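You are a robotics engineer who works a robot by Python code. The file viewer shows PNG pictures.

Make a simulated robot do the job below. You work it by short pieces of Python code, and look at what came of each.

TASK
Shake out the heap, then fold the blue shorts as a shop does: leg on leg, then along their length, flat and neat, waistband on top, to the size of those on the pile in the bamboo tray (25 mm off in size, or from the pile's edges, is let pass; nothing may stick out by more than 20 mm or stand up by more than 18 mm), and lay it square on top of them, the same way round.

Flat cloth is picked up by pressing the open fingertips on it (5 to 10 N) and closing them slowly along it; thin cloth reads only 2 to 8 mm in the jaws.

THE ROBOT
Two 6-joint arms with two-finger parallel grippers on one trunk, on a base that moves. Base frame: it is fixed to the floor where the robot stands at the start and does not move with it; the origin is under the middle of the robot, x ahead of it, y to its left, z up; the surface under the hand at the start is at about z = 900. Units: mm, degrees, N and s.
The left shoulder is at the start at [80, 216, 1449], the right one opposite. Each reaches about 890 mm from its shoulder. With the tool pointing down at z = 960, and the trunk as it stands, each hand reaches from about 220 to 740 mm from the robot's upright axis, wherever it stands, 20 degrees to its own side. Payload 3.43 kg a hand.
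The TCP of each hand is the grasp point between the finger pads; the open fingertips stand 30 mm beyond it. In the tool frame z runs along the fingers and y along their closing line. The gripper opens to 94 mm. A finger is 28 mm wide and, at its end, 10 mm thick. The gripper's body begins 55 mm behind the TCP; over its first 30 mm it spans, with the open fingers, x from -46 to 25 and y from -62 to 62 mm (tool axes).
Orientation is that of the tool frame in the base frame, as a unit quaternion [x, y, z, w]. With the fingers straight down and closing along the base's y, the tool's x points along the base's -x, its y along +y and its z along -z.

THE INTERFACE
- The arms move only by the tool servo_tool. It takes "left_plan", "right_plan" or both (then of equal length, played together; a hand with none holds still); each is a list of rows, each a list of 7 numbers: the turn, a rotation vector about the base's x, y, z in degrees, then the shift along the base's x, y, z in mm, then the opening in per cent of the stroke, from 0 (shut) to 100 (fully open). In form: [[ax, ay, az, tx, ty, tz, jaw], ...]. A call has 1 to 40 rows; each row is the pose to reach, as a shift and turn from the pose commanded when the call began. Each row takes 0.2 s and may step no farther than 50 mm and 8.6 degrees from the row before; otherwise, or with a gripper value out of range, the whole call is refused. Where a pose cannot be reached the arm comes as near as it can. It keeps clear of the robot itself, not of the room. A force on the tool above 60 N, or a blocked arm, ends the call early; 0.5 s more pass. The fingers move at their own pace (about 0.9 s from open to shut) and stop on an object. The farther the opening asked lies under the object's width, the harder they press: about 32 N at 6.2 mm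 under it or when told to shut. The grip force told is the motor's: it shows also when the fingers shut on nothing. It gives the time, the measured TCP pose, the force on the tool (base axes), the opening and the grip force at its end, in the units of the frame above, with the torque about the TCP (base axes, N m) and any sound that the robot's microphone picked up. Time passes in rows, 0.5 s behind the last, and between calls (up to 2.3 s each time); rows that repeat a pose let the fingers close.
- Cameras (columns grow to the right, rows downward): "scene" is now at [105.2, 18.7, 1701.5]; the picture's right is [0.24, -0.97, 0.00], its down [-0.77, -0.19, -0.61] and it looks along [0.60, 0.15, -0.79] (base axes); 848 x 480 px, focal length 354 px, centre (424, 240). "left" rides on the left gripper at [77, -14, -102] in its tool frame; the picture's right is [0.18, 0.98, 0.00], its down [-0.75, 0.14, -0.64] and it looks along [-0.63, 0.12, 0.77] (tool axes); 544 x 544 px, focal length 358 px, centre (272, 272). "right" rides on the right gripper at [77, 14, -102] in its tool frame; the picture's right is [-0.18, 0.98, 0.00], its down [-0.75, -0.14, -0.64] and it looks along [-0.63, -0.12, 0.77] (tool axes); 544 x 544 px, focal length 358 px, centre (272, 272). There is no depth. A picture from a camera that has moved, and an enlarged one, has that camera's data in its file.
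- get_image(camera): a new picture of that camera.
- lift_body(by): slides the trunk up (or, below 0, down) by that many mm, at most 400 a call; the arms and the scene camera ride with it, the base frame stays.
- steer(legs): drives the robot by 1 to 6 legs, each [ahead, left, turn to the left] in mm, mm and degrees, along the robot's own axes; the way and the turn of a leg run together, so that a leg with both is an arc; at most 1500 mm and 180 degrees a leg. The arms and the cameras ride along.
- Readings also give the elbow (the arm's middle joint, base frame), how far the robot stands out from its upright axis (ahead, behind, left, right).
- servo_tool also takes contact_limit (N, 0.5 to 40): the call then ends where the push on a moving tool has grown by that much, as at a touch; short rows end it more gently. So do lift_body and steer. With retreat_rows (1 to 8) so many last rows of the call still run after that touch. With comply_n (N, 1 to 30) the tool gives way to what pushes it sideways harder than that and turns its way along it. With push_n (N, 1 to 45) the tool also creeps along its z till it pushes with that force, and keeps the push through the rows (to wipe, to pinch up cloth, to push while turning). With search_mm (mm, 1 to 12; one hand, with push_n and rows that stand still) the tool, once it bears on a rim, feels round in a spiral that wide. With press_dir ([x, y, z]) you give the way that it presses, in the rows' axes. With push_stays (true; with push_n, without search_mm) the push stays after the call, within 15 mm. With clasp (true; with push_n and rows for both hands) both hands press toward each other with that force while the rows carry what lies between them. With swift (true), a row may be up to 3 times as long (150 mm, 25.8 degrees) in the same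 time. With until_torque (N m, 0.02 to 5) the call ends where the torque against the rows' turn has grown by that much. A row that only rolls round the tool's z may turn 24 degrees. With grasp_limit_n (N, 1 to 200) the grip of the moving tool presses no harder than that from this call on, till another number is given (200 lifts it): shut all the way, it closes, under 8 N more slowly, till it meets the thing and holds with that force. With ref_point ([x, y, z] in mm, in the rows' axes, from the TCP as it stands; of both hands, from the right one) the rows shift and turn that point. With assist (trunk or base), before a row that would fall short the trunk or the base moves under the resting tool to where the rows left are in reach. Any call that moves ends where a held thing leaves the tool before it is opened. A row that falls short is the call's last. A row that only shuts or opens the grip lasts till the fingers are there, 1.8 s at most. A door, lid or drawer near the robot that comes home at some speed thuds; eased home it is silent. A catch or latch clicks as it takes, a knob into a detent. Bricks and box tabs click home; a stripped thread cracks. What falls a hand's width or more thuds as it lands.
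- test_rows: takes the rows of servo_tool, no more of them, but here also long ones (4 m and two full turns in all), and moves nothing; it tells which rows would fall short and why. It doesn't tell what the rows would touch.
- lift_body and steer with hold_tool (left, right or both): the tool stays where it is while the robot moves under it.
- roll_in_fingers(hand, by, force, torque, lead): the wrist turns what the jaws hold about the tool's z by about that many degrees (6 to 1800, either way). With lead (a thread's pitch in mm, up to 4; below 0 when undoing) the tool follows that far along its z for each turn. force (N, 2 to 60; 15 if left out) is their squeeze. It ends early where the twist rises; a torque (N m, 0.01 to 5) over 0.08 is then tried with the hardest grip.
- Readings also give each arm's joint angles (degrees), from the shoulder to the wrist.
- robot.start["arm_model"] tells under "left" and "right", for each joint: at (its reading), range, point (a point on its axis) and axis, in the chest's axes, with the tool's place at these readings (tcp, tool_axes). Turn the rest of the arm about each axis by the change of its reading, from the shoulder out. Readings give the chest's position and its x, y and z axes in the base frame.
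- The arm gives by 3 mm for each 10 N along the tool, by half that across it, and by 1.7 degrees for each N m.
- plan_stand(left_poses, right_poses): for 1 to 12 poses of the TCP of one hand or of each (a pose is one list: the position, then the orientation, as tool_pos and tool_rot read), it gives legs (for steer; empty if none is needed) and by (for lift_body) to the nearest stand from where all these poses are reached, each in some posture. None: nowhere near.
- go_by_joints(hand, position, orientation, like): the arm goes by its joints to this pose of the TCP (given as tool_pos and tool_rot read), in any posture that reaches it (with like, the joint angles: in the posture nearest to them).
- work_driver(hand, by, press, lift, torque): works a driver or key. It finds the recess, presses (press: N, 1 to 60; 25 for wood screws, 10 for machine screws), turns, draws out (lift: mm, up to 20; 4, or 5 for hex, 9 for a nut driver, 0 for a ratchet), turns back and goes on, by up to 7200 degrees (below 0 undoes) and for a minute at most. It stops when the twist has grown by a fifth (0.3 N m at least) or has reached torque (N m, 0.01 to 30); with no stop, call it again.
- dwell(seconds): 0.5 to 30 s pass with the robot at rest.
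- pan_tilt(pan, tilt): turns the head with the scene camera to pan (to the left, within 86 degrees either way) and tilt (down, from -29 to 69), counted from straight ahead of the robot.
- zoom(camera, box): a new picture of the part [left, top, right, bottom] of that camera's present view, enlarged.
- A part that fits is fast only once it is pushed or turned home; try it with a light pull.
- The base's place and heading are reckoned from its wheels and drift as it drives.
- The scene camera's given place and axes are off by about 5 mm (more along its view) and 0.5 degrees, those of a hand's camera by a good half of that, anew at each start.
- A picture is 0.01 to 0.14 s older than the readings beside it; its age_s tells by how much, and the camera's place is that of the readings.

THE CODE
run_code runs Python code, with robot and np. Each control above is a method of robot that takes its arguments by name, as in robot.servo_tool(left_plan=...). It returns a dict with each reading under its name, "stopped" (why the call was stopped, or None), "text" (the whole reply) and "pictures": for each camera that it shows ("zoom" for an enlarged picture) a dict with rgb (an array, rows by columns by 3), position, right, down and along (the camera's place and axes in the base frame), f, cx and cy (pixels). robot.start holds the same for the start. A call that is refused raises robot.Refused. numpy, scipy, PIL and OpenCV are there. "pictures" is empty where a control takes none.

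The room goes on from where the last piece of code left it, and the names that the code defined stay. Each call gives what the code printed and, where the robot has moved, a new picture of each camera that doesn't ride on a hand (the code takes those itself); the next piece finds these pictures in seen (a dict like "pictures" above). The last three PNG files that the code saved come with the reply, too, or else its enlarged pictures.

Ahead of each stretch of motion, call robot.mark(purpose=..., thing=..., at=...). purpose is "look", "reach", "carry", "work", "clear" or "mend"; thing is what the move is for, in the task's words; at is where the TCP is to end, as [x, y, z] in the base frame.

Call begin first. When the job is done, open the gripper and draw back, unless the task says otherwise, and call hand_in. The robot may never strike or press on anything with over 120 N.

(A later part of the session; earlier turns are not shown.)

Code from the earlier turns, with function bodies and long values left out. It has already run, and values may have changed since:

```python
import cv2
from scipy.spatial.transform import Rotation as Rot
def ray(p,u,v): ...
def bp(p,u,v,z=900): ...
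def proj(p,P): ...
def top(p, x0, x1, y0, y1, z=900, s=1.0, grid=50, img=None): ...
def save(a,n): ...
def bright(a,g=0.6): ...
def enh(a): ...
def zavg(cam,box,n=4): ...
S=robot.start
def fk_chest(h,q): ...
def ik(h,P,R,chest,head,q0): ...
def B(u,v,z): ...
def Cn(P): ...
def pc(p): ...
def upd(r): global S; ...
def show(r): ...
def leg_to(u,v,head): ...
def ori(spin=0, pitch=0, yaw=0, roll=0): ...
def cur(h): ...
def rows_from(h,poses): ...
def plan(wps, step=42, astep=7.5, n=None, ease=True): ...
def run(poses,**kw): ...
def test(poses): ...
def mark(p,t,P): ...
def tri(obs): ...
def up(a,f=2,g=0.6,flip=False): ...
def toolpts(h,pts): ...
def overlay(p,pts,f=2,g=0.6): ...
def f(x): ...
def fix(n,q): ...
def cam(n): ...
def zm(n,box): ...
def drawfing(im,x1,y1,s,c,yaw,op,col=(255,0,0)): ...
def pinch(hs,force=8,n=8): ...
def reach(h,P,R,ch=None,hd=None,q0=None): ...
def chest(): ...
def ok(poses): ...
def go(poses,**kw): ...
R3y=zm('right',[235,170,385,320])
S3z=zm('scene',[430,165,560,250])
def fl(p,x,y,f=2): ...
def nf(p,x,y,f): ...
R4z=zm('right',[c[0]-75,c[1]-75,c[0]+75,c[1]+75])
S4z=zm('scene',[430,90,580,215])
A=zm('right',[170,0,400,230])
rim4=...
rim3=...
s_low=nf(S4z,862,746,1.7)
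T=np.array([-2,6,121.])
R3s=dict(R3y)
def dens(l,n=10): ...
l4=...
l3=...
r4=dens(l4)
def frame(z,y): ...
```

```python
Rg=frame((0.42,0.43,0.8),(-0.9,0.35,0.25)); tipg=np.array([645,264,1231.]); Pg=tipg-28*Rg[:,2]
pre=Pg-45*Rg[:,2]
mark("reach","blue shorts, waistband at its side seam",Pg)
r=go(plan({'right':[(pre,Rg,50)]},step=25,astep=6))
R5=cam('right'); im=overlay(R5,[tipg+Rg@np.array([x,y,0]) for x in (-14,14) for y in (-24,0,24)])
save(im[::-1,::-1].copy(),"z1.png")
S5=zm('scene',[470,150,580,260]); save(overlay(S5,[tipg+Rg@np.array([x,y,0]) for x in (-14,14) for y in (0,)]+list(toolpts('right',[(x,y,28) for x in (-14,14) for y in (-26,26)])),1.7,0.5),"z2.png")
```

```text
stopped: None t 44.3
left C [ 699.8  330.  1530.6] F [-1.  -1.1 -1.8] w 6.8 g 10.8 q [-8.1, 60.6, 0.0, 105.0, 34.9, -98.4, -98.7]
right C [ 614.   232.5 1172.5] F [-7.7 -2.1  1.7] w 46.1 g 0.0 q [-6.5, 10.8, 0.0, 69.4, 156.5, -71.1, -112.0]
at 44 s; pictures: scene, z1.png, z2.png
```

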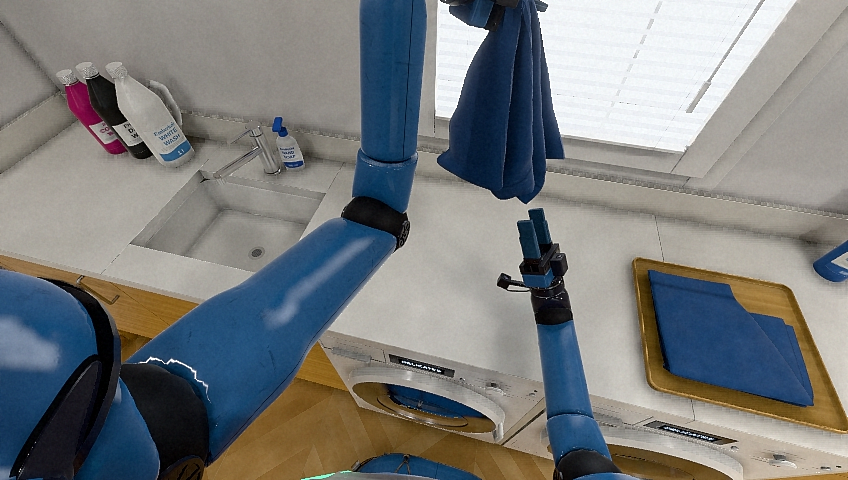

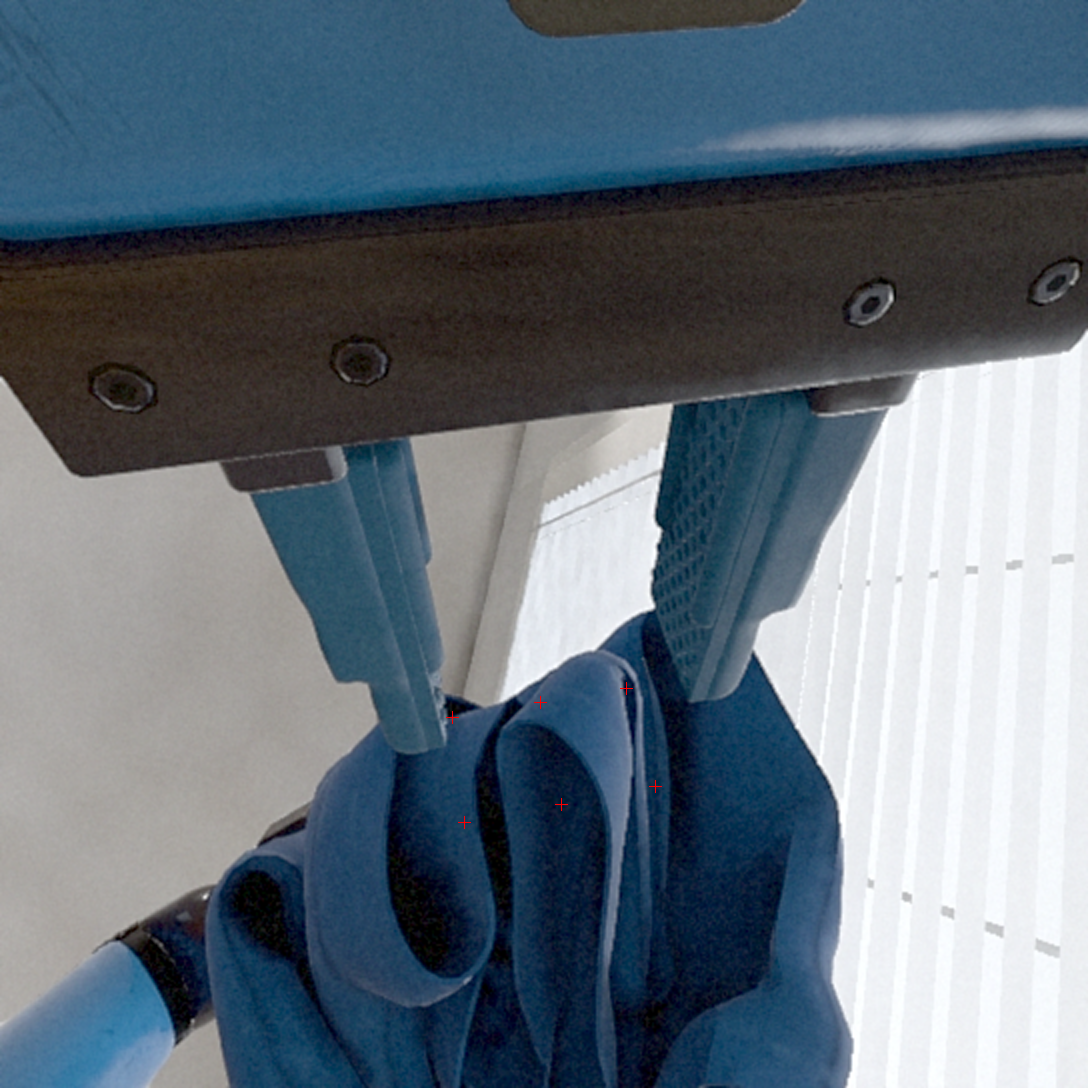

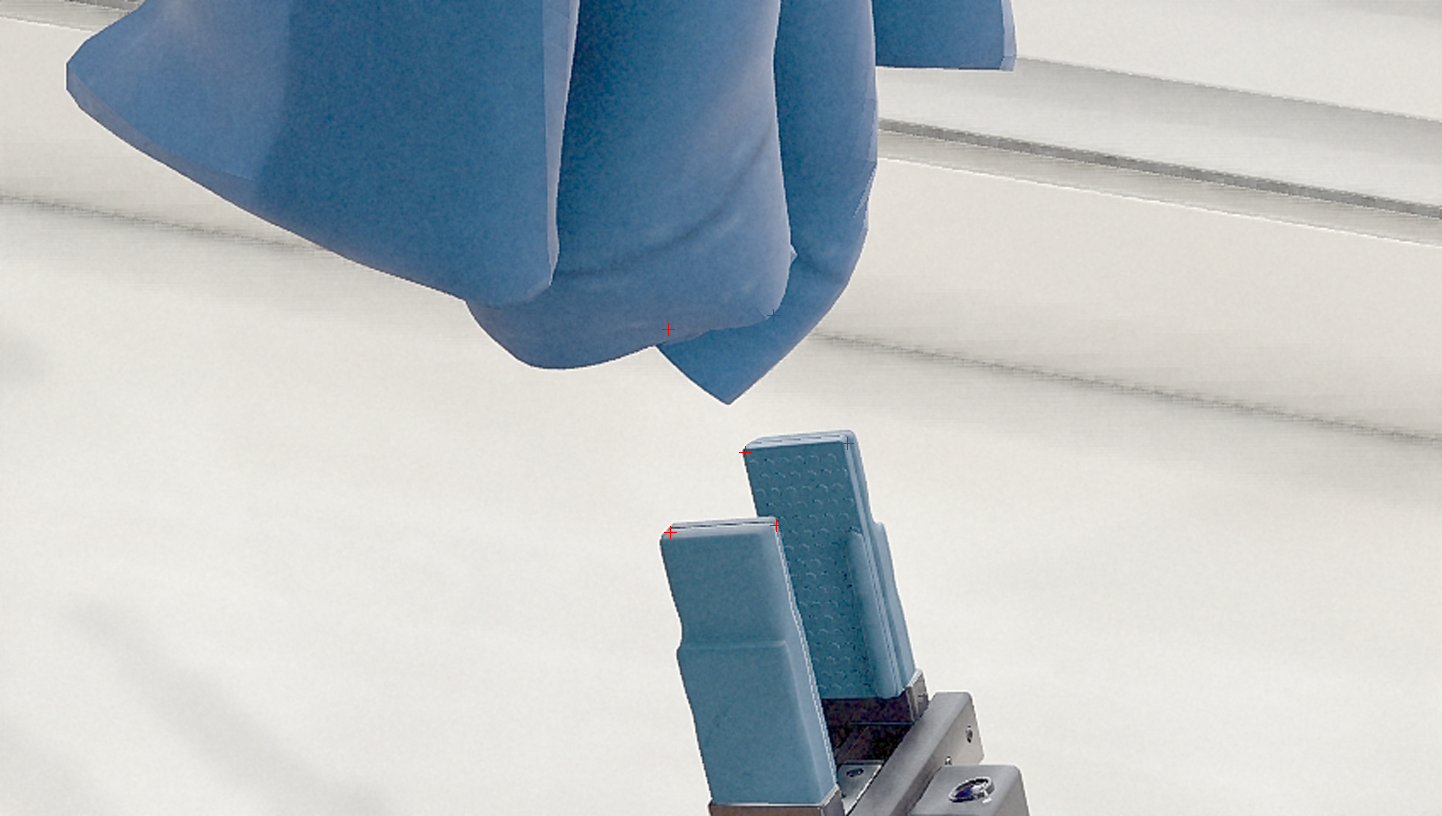

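```python
Z5=zm('right',[215,120,320,225]); save(up(Z5['rgb'],flip=True,g=0.6),"z3.png")
Pg2=Pg+5*Rg[:,2]
r=go({'right':[(pre+(Pg2-pre)*k,Rg,j) for k,j in ((0.3,50),(0.65,48),(0.9,45),(1,42),(1,0),(1,0))]})
R6=cam('right'); save(up(R6['rgb'],flip=True),"z1.png")
S6=zm('scene',[470,150,580,260]); save(up(S6['rgb'],1.7,0.5),"z2.png")
```

```text
stopped: None t 47.2
left C [ 700.3  330.2 1530.3] F [-1.2 -1.  -0.5] w 6.8 g 10.6 q [-8.1, 60.6, 0.0, 104.9, 34.9, -98.3, -98.7]
right C [ 635.9  254.5 1212.3] F [-7.4 -3.1  1.5] w 3.1 g 31.8 q [-9.0, 13.7, 0.0, 72.7, 156.6, -64.7, -111.5]
at 48 s; pictures: scene, z3.png, z1.png, z2.png
```

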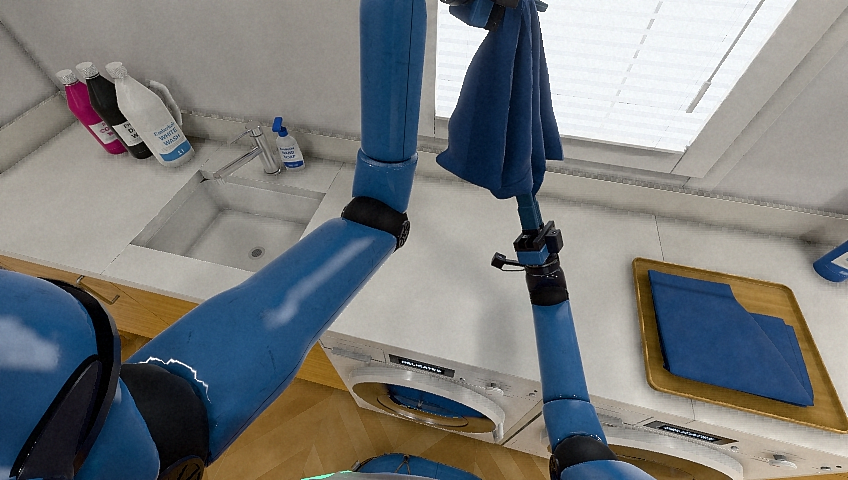

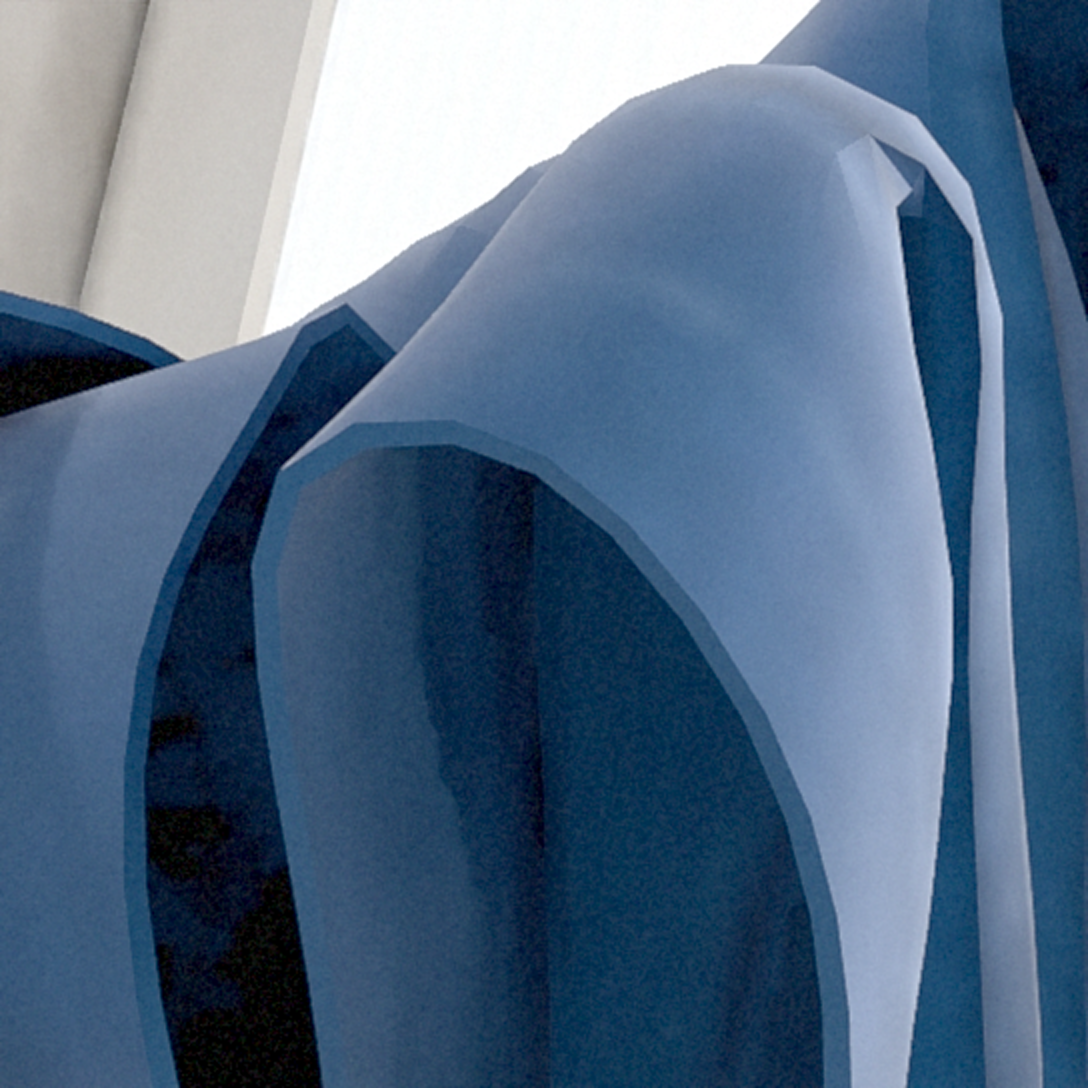

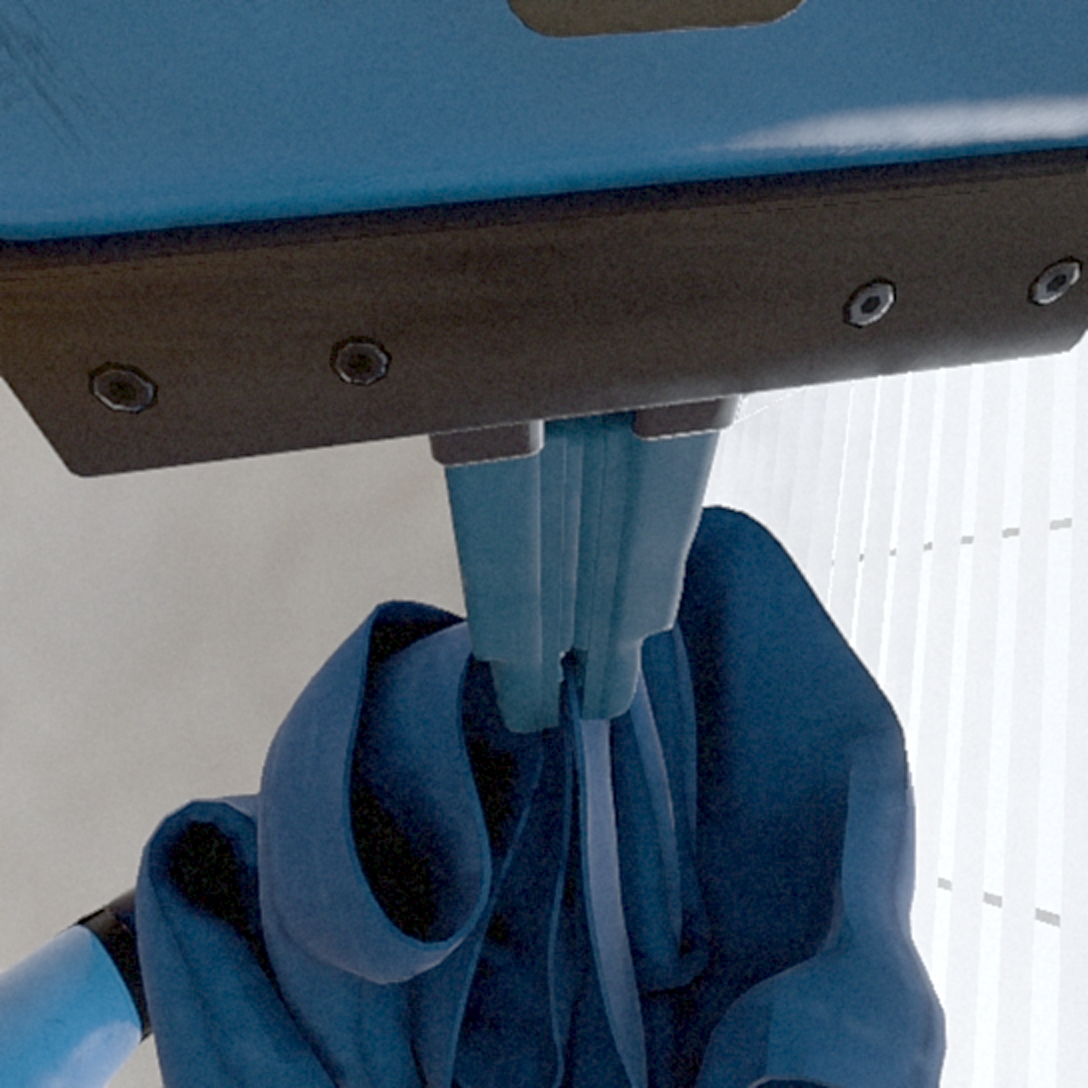

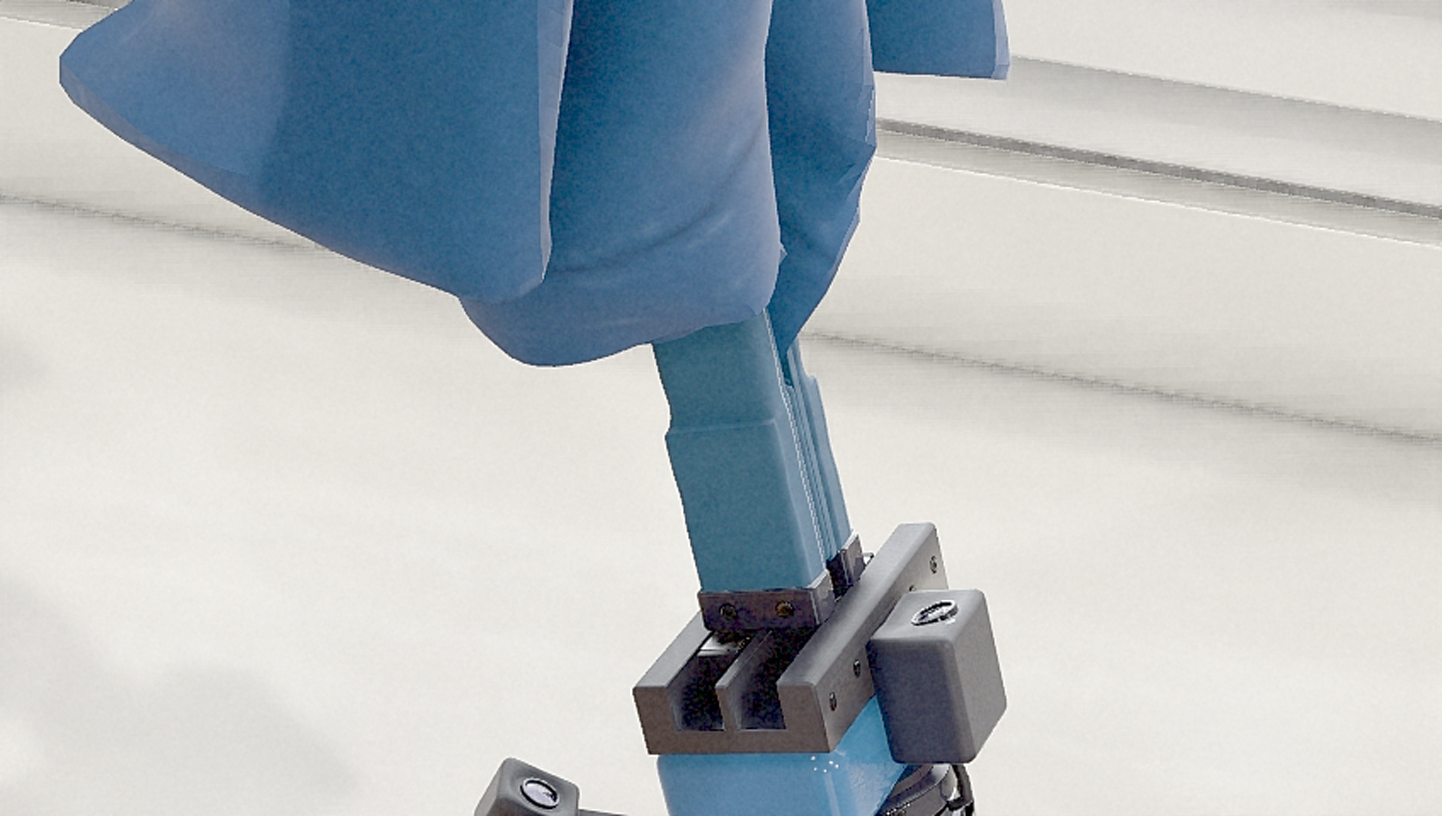

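```python
def fk(h,q,ch=None,hd=None):
    c,a=chest(); c=c if ch is None else np.array(ch); a=a if hd is None else hd
    C=Rot.from_euler('z',a,degrees=True).as_matrix()
    p,R,pts=fk_chest(h,q); return C@p+c, C@R, [C@k+c for k in pts]
def jpath(h,P,R,q1=None,n=6,jaw=None):
    q0=np.array(S[h+'_joint angles']); q,e=reach(h,P,R,q0=q1)
    print(h,'goal q',q.round(),'err',round(e,2))
    out=[]
    for k in range(1,n+1):
        p,r_,_=fk(h,q0+(q-q0)*k/n); out.append((p,r_,jaw))
    out[-1]=(np.array(P,float),R,jaw); return out
wr=jpath('right',(700,240,1560),ori(spin=0,pitch=68,yaw=15),q1=[0,60,0,100,0,-100,0],n=6,jaw=0)
wl=[(np.array(P,float),R,0) for P,R in [((705,370,1510),ori(spin=-90,pitch=70,yaw=-45)),((705,420,1470),ori(spin=-90,pitch=68,yaw=-42)),((700,450,1430),ori(spin=-90,pitch=66,yaw=-40)),((690,455,1390),ori(spin=-90,pitch=64,yaw=-38)),((675,445,1360),ori(spin=-90,pitch=62,yaw=-36)),((660,430,1340),ori(spin=-90,pitch=62,yaw=-35))]]
for a,b in zip(wr,wl):
    gl=b[0]+b[1]@np.array([-14,0,-45]); gr=a[0]+a[1]@np.array([0,0,20])
    print(a[0].round(),a[1][:,2].round(2),a[1][:,0].round(2),b[0].round(),round(np.linalg.norm(gl-gr)))
gl=cur('left')[0]+cur('left')[1]@np.array([-14,0,-45]); print(gl, np.linalg.norm(gl-(cur('right')[0]+cur('right')[1]@np.array([0,0,20]))))
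pl=plan({'left':wl,'right':wr}); print(len(pl['left']),ok(pl))
```

```text
right goal q [ -13.   64.    0.  111.    2. -107.   -0.] err 0.0
[ 615.  332. 1290.] [0.06 0.74 0.67] [ 0.09  0.66 -0.74] [ 705.  370. 1510.] 232
[ 607.  385. 1325.] [-0.11  0.94  0.31] [ 0.11  0.32 -0.94] [ 705.  420. 1470.] 170
[ 628.  402. 1350.] [-0.01  1.   -0.09] [ 0.13 -0.09 -0.99] [ 700.  450. 1430.] 114
[ 670.  381. 1393.] [ 0.29  0.88 -0.38] [ 0.01 -0.4  -0.92] [ 690.  455. 1390.] 79
[ 704.  323. 1467.] [ 0.65  0.61 -0.46] [-0.23 -0.42 -0.88] [ 675.  445. 1360.] 166
[ 700.  240. 1560.] [ 0.9   0.24 -0.37] [-0.36 -0.1  -0.93] [ 660.  430. 1340.] 291
[ 660.59128519  350.24294825 1545.80507734] 329.64230766057585
24 True
at 48 s; pictures: scene
```

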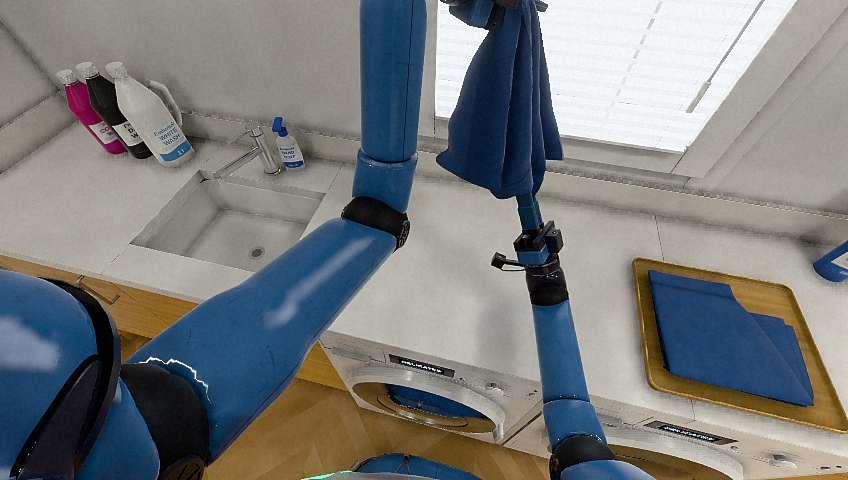

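```python
pr=[(640,215,1270),(650,180,1340),(660,165,1410),(675,175,1470),(690,205,1520),(700,240,1560)]
plf=[(700,365,1505),(697,400,1470),(695,420,1430),(692,415,1395),(690,410,1370),(690,405,1360)]
wr=[(np.array(P,float),w[1],0) for P,w in zip(pr,wr)]; wl=[(np.array(P,float),w[1],0) for P,w in zip(plf,wl)]
for a,b in zip(wr,wl):
    gl=b[0]+b[1]@np.array([-14,0,-45]); gr=a[0]+a[1]@np.array([0,0,20]); print(round(np.linalg.norm(gl-gr)),end=' ')
pl=plan({'left':wl,'right':wr})
mark("work","blue shorts, hang them from the waistband",(700,240,1560))
r=go(pl)
S7=cam('scene')
```

```text
284 260 254 243 243 252 stopped: None t 53.1
left C [ 689.9  405.4 1360.3] F [-2.  -0.1  0. ] w 6.8 g 10.3 q [-2.9, 37.9, 0.0, 116.6, 28.0, -95.6, -103.3]
right C [ 699.5  239.5 1560.3] F [-2.2 -2.4  0.9] w 3.1 g 31.5 q [-12.9, 64.1, 0.0, 111.0, 2.2, -106.9, -0.4]
at 54 s; pictures: scene
```

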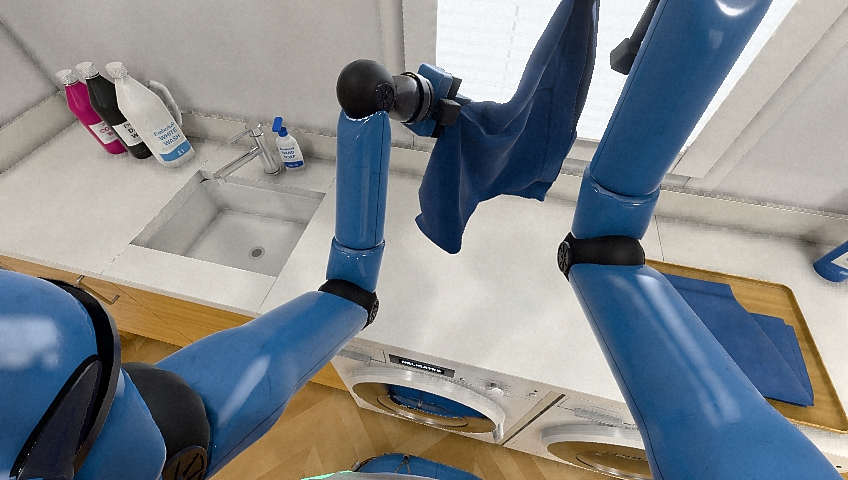

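```python
P,R=cur('left')
mark("clear","blue shorts, let go of the fold",(600,490,1330))
pl=plan({'left':[((660,440,1365),R,100),((600,490,1330),ori(spin=-70,pitch=66,yaw=-35),100)]},step=35)
pl['left']=[(P,R,70)]+[(p_,r_,100) for p_,r_,j in pl['left']]
r=go(pl)
r=upd(robot.pan_tilt(pan=-4,tilt=42))
```

```text
stopped: None t 57.9
left C [ 599.7  489.6 1330.1] F [-2.  -3.   2.9] w 94.0 g 0.0 q [11.6, 24.0, 0.0, 134.2, 42.0, -98.4, -86.0]
right C [ 699.6  239.1 1560.1] F [-3.8 -1.8 -0.6] w 3.1 g 32.6 q [-12.9, 64.1, 0.0, 110.9, 2.2, -107.0, -0.4]
at 60 s; pictures: scene
```

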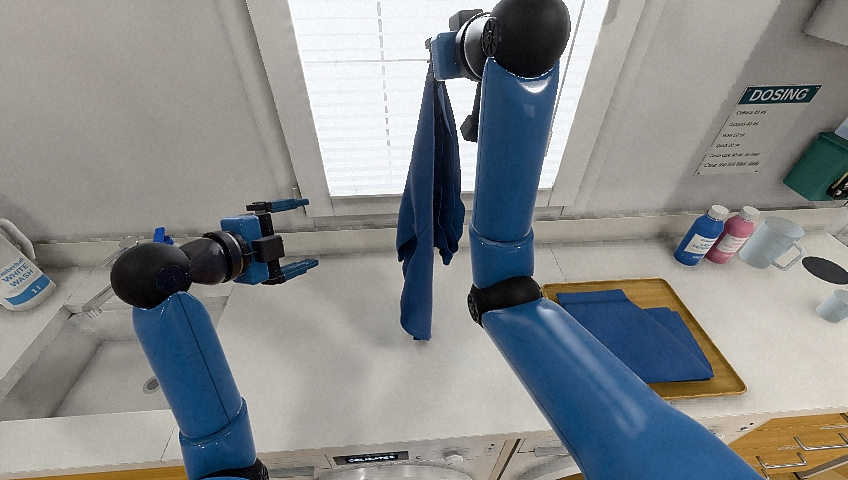

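```python
S8=zm('scene',[350,30,520,200]); S9=zm('scene',[350,180,520,350])
a=up(S8['rgb'],1.8,0.45)[:,330:1200]; b=up(S9['rgb'],1.8,0.45)[:,330:1200]
save(np.hstack([a,b]),"z1.png")
L8=cam('left'); R8=cam('right')
save(up(L8['rgb'],2,0.55,flip=True),"z2.png"); save(up(R8['rgb'],2,0.55,flip=True),"z3.png")
```

```text
at 66 s; pictures: z1.png, z2.png, z3.png
```

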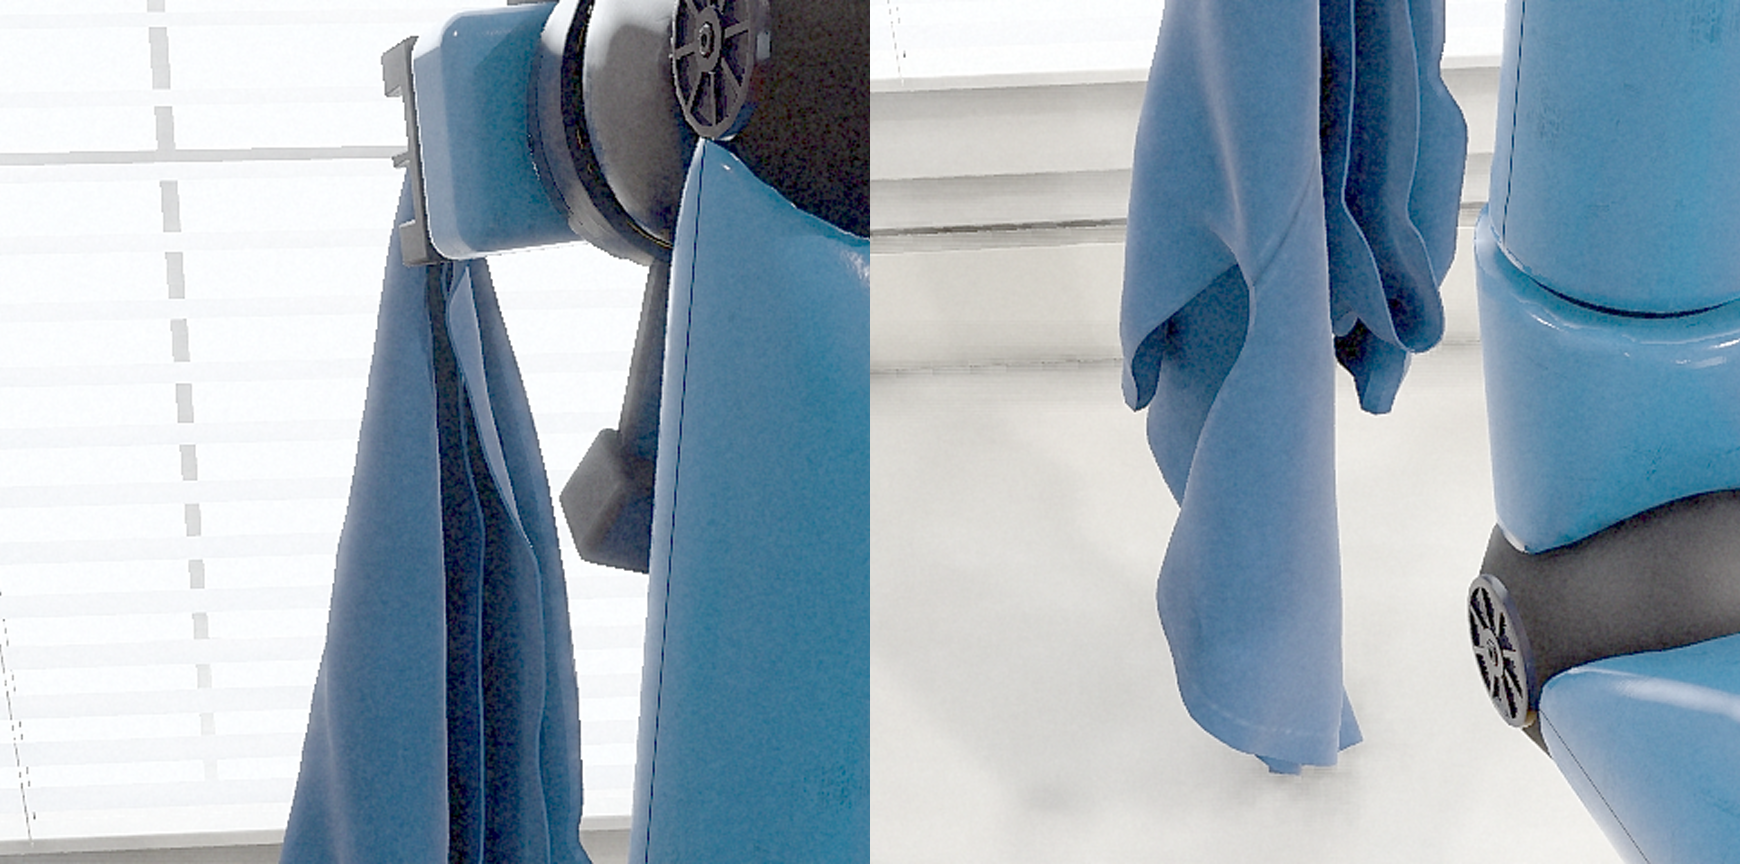

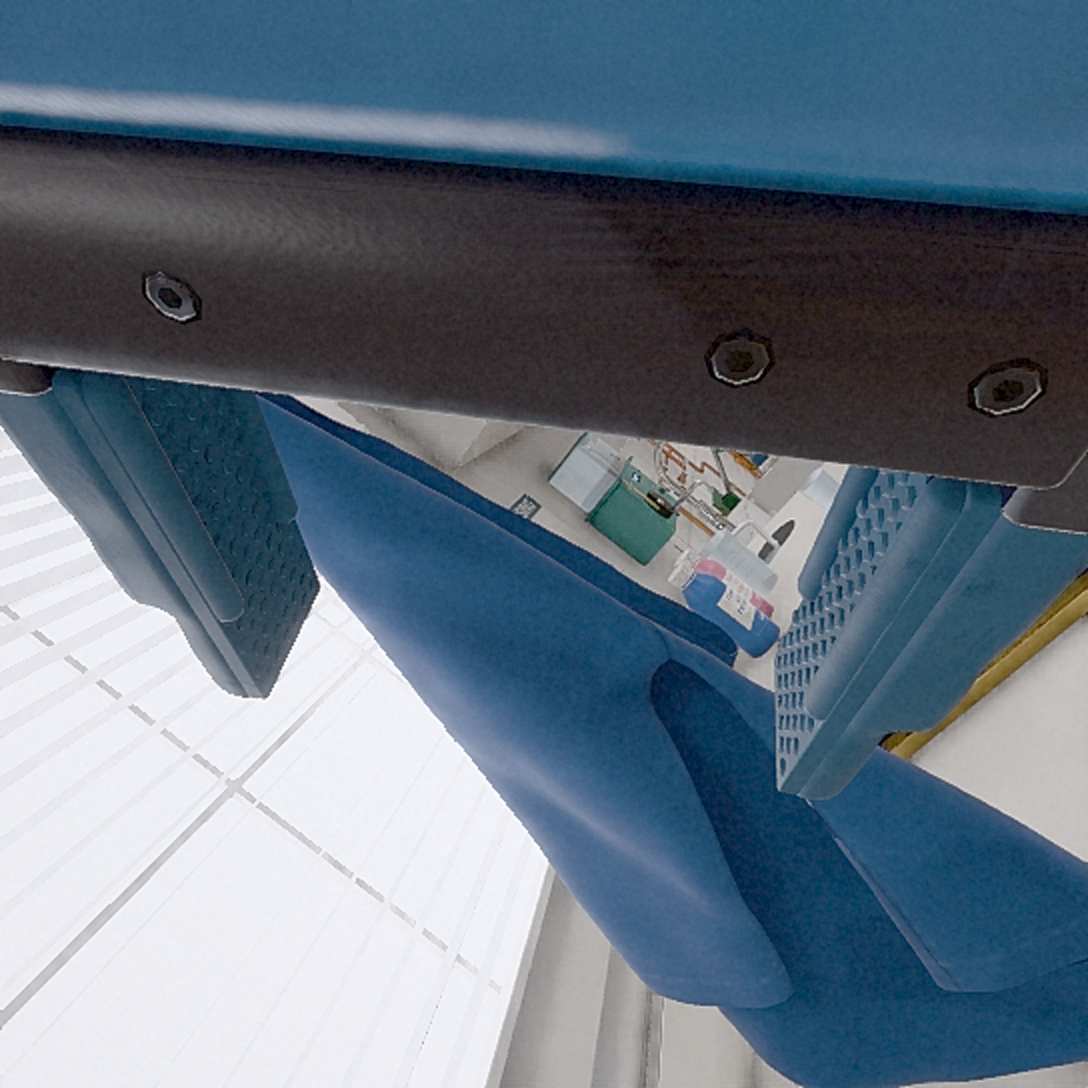

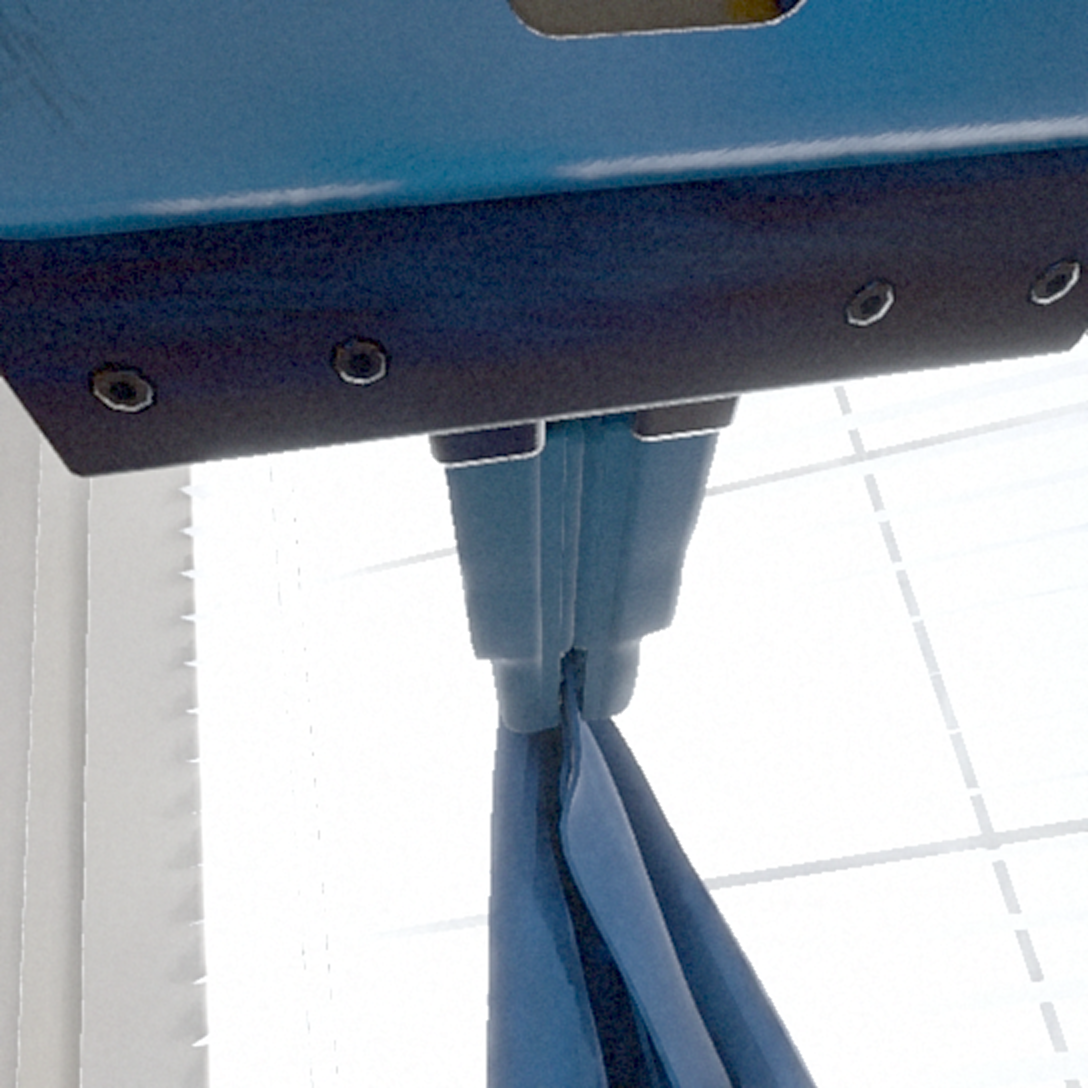

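```python
S10=zm('scene',[415,200,485,280]); save(up(S10['rgb'],2,0.5)[:,300:1400],"z1.png")
S11=zm('scene',[410,120,480,210]); save(up(S11['rgb'],2,0.5)[:,300:1400],"z2.png")
print(Cn(S['right_elbow']),Cn(S['left_elbow']))
for z in (1140,1160,1180,1200): print(bp(*nf(S10,300+560,520,2),z).round())
```

```text
[ 452.8860482   174.45408377 1324.        ] [ 296.64112627  565.69253328 1133.        ]
[ 768.  200. 1140.]
[ 747.  204. 1160.]
[ 726.  208. 1180.]
[ 705.  211. 1200.]
at 66 s; pictures: z1.png, z2.png
```

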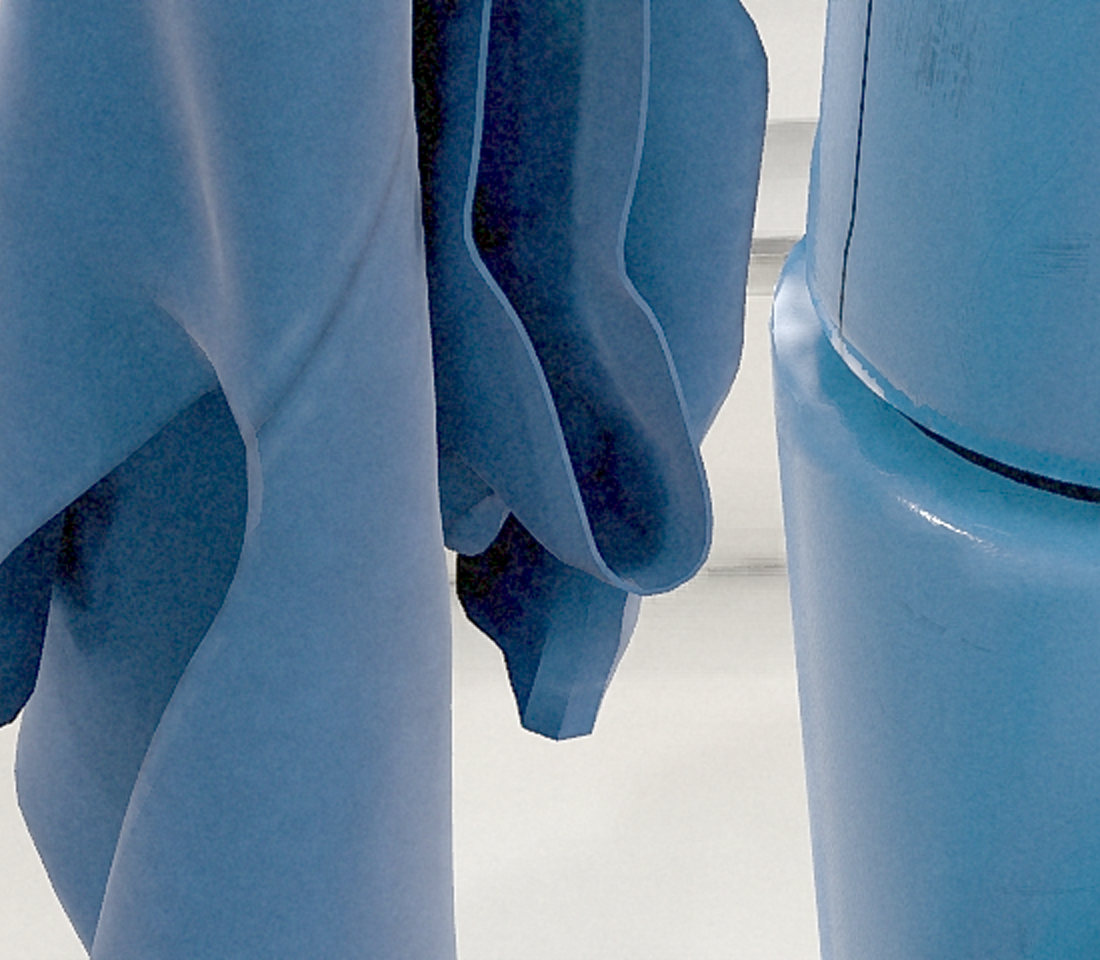

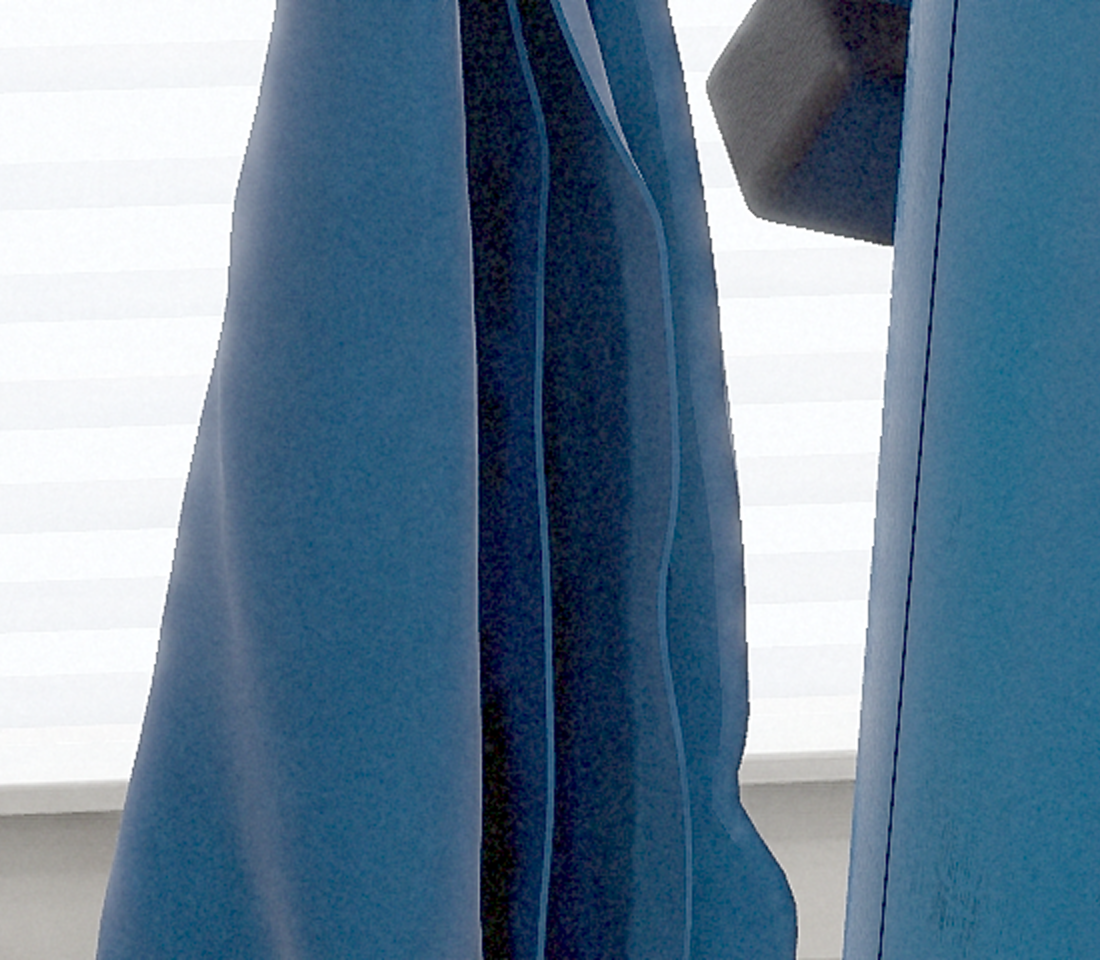

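```python
L8z=zm('left',[130,180,250,300]); save(up(L8z['rgb'],2,0.5,flip=True),"z1.png")
im=up(L8['rgb'],2,0.5,flip=True)
for nm,(x,y),c in (('U',(650,592),(255,0,0)),('crotch',(258,428),(0,255,0)),('legedge',(450,700),(255,255,0)),('hem2',(560,738),(255,0,255))):
    p,u_,v_=nf(S10,300+x,y,2)
    pts=np.array([bp(p,u_,v_,z) for z in range(1000,1340,10)])
    for (x,y),P in zip(proj(L8,pts),pts):
        cv2.circle(im,(int(1087-2*x),int(1087-2*y)),2,c,-1)
        if round(P[2])%50==0: cv2.putText(im,'%d,%d,%d'%tuple(P.round()),(int(1087-2*x),int(1087-2*y)),0,0.4,c,1)
save(im,"z2.png")
```

```text
at 66 s; pictures: z1.png, z2.png
```

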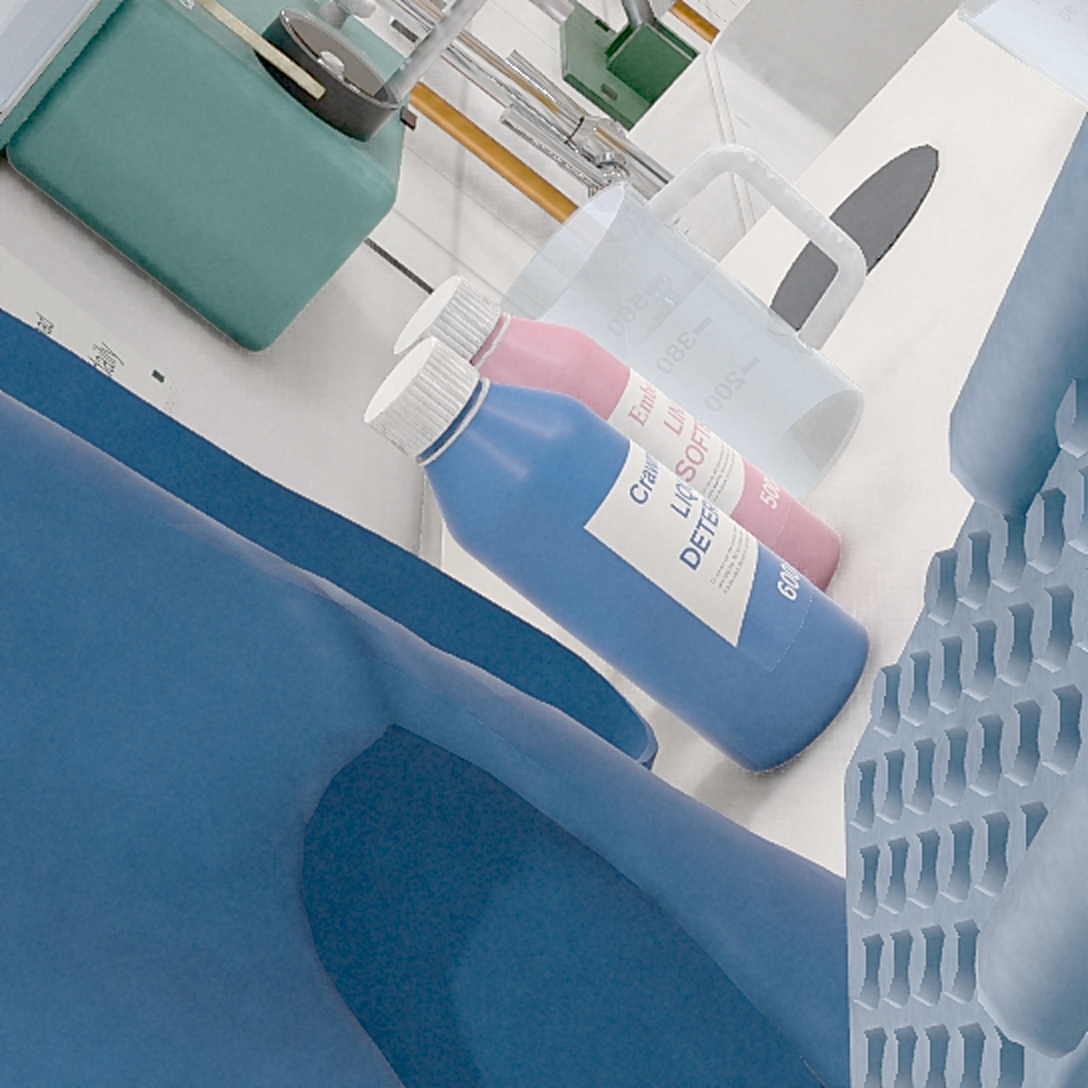

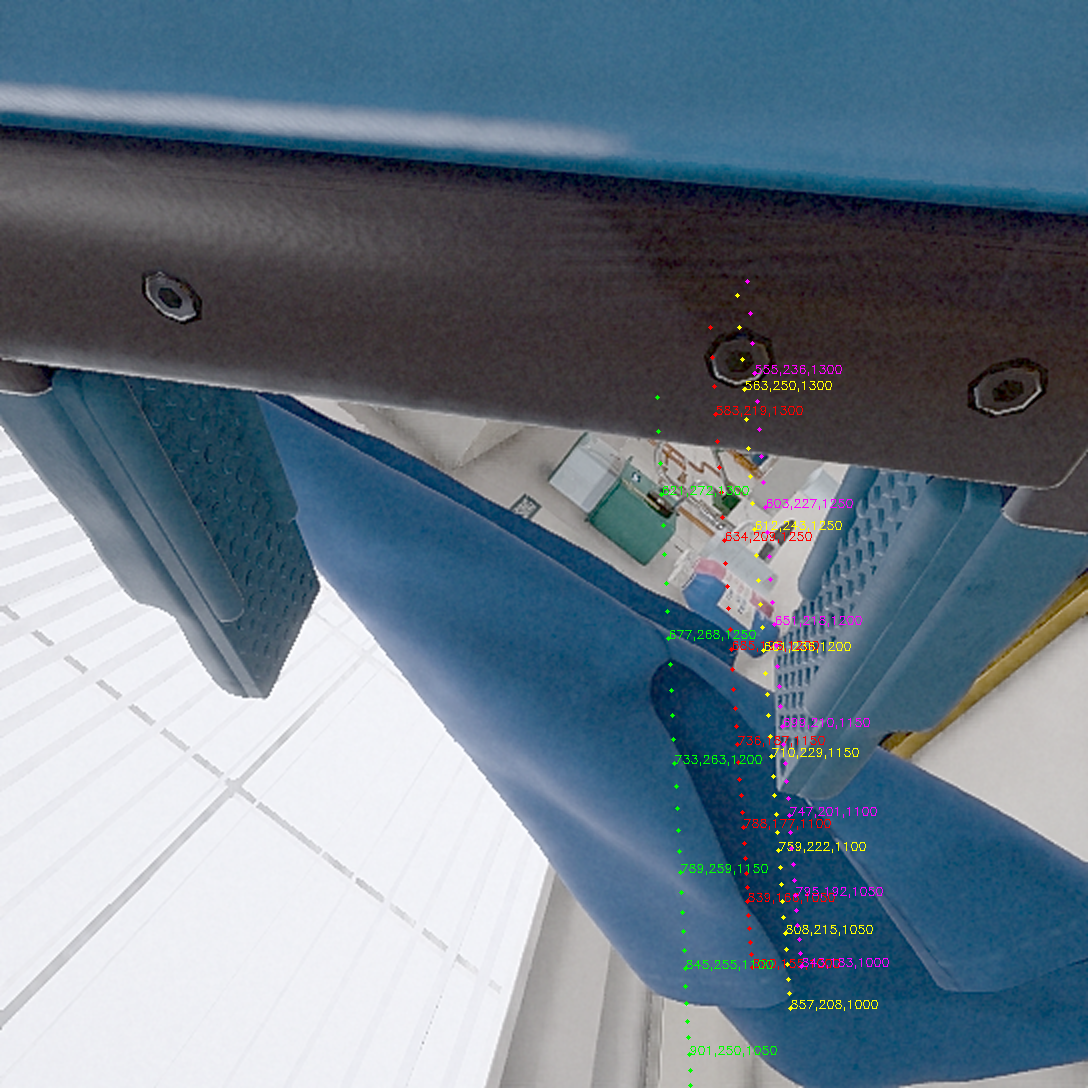

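```python
Rl=ori(spin=0,pitch=108,yaw=18); tipl=np.array([705,208,1214.]); Pl=tipl-28*Rl[:,2]; prel=Pl-65*Rl[:,2]
w=jpath('left',prel,Rl,q1=[-45,20,0,100,-70,-60,70],n=5,jaw=48)
for a in w: print(a[0].round(),a[1][:,2].round(2),a[1][:,0].round(2))
q,e=reach('left',prel,Rl,q0=[-45,20,0,100,-70,-60,70]); print([k.round() for k in fk('left',q)[2]])
w=[((585,450,1260),ori(spin=-50,pitch=68,yaw=-25),85),((575,350,1190),ori(spin=-25,pitch=75,yaw=-5),70),((585,240,1165),ori(spin=-5,pitch=95,yaw=14),55),(prel,Rl,48)]
pl=plan({'left':w},step=36,astep=6); print(len(pl['left']),ok(pl))
q=S['left_joint angles']
for P,R,j in pl['left']:
    q,e=reach('left',P,R,q0=q); print(q.round(),round(e,1))
```

```text
left goal q [ -52.   27.    0.   66. -108.  -70.   93.] err 0.0
[ 674.  475. 1252.] [ 0.77 -0.22 -0.6 ] [-0.24  0.76 -0.6 ]
[ 704.  449. 1185.] [ 0.73  0.14 -0.67] [-0.66  0.42 -0.63]
[ 704.  403. 1157.] [ 0.73  0.46 -0.51] [-0.63  0.15 -0.77]
[ 682.  317. 1167.] [ 0.83  0.55 -0.13] [-0.24  0.13 -0.96]
[ 621.  181. 1185.] [0.9  0.29 0.31] [ 0.29  0.1  -0.95]
[array([ 119.,  529., 1551.]), array([ 119.,  529., 1449.]), array([ 150.,  490., 1352.]), array([ 240.,  373., 1143.]), array([ 304.,  291., 1111.]), array([ 435.,  120., 1122.]), array([ 499.,  141., 1144.])]
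19 True
[ 10.  21.   0. 135.  39. -96. -83.] 0.0
[  9.  17.   0. 136.  36. -92. -80.] 0.0
[  6.  14.   0. 137.  33. -89. -75.] 0.0
[  3.  10.   0. 138.  28. -85. -70.] 0.0
[ -0.   7.   0. 138.  23. -80. -64.] 0.0
[ -5.   3.   0. 138.  17. -73. -57.] 0.0
[-10.   0.   0. 137.   8. -66. -47.] 0.0
[-16.  -2.   0. 135.  -2. -61. -35.] 0.0
[-23.  -3.   0. 133. -14. -57. -21.] 0.0
[-29.  -2.   0. 130. -26. -57.  -6.] 0.0
[-35.  -2.   0. 125. -38. -55.   8.] 0.0
[-39.  -1.   0. 120. -51. -54.  23.] 0.0
[-43.   2.   0. 114. -63. -54.  38.] 0.0
[-47.   4.   0. 107. -74. -57.  51.] 0.0
[-50.   8.   0. 100. -82. -61.  62.] 0.0
[-52.  12.   0.  92. -89. -65.  71.] 0.0
[-52.  16.   0.  84. -96. -67.  79.] 0.0
[ -52.   22.    0.   75. -102.  -68.   87.] 0.0
[ -52.   27.    0.   66. -108.  -70.   93.] 0.0
at 66 s; pictures: scene
```

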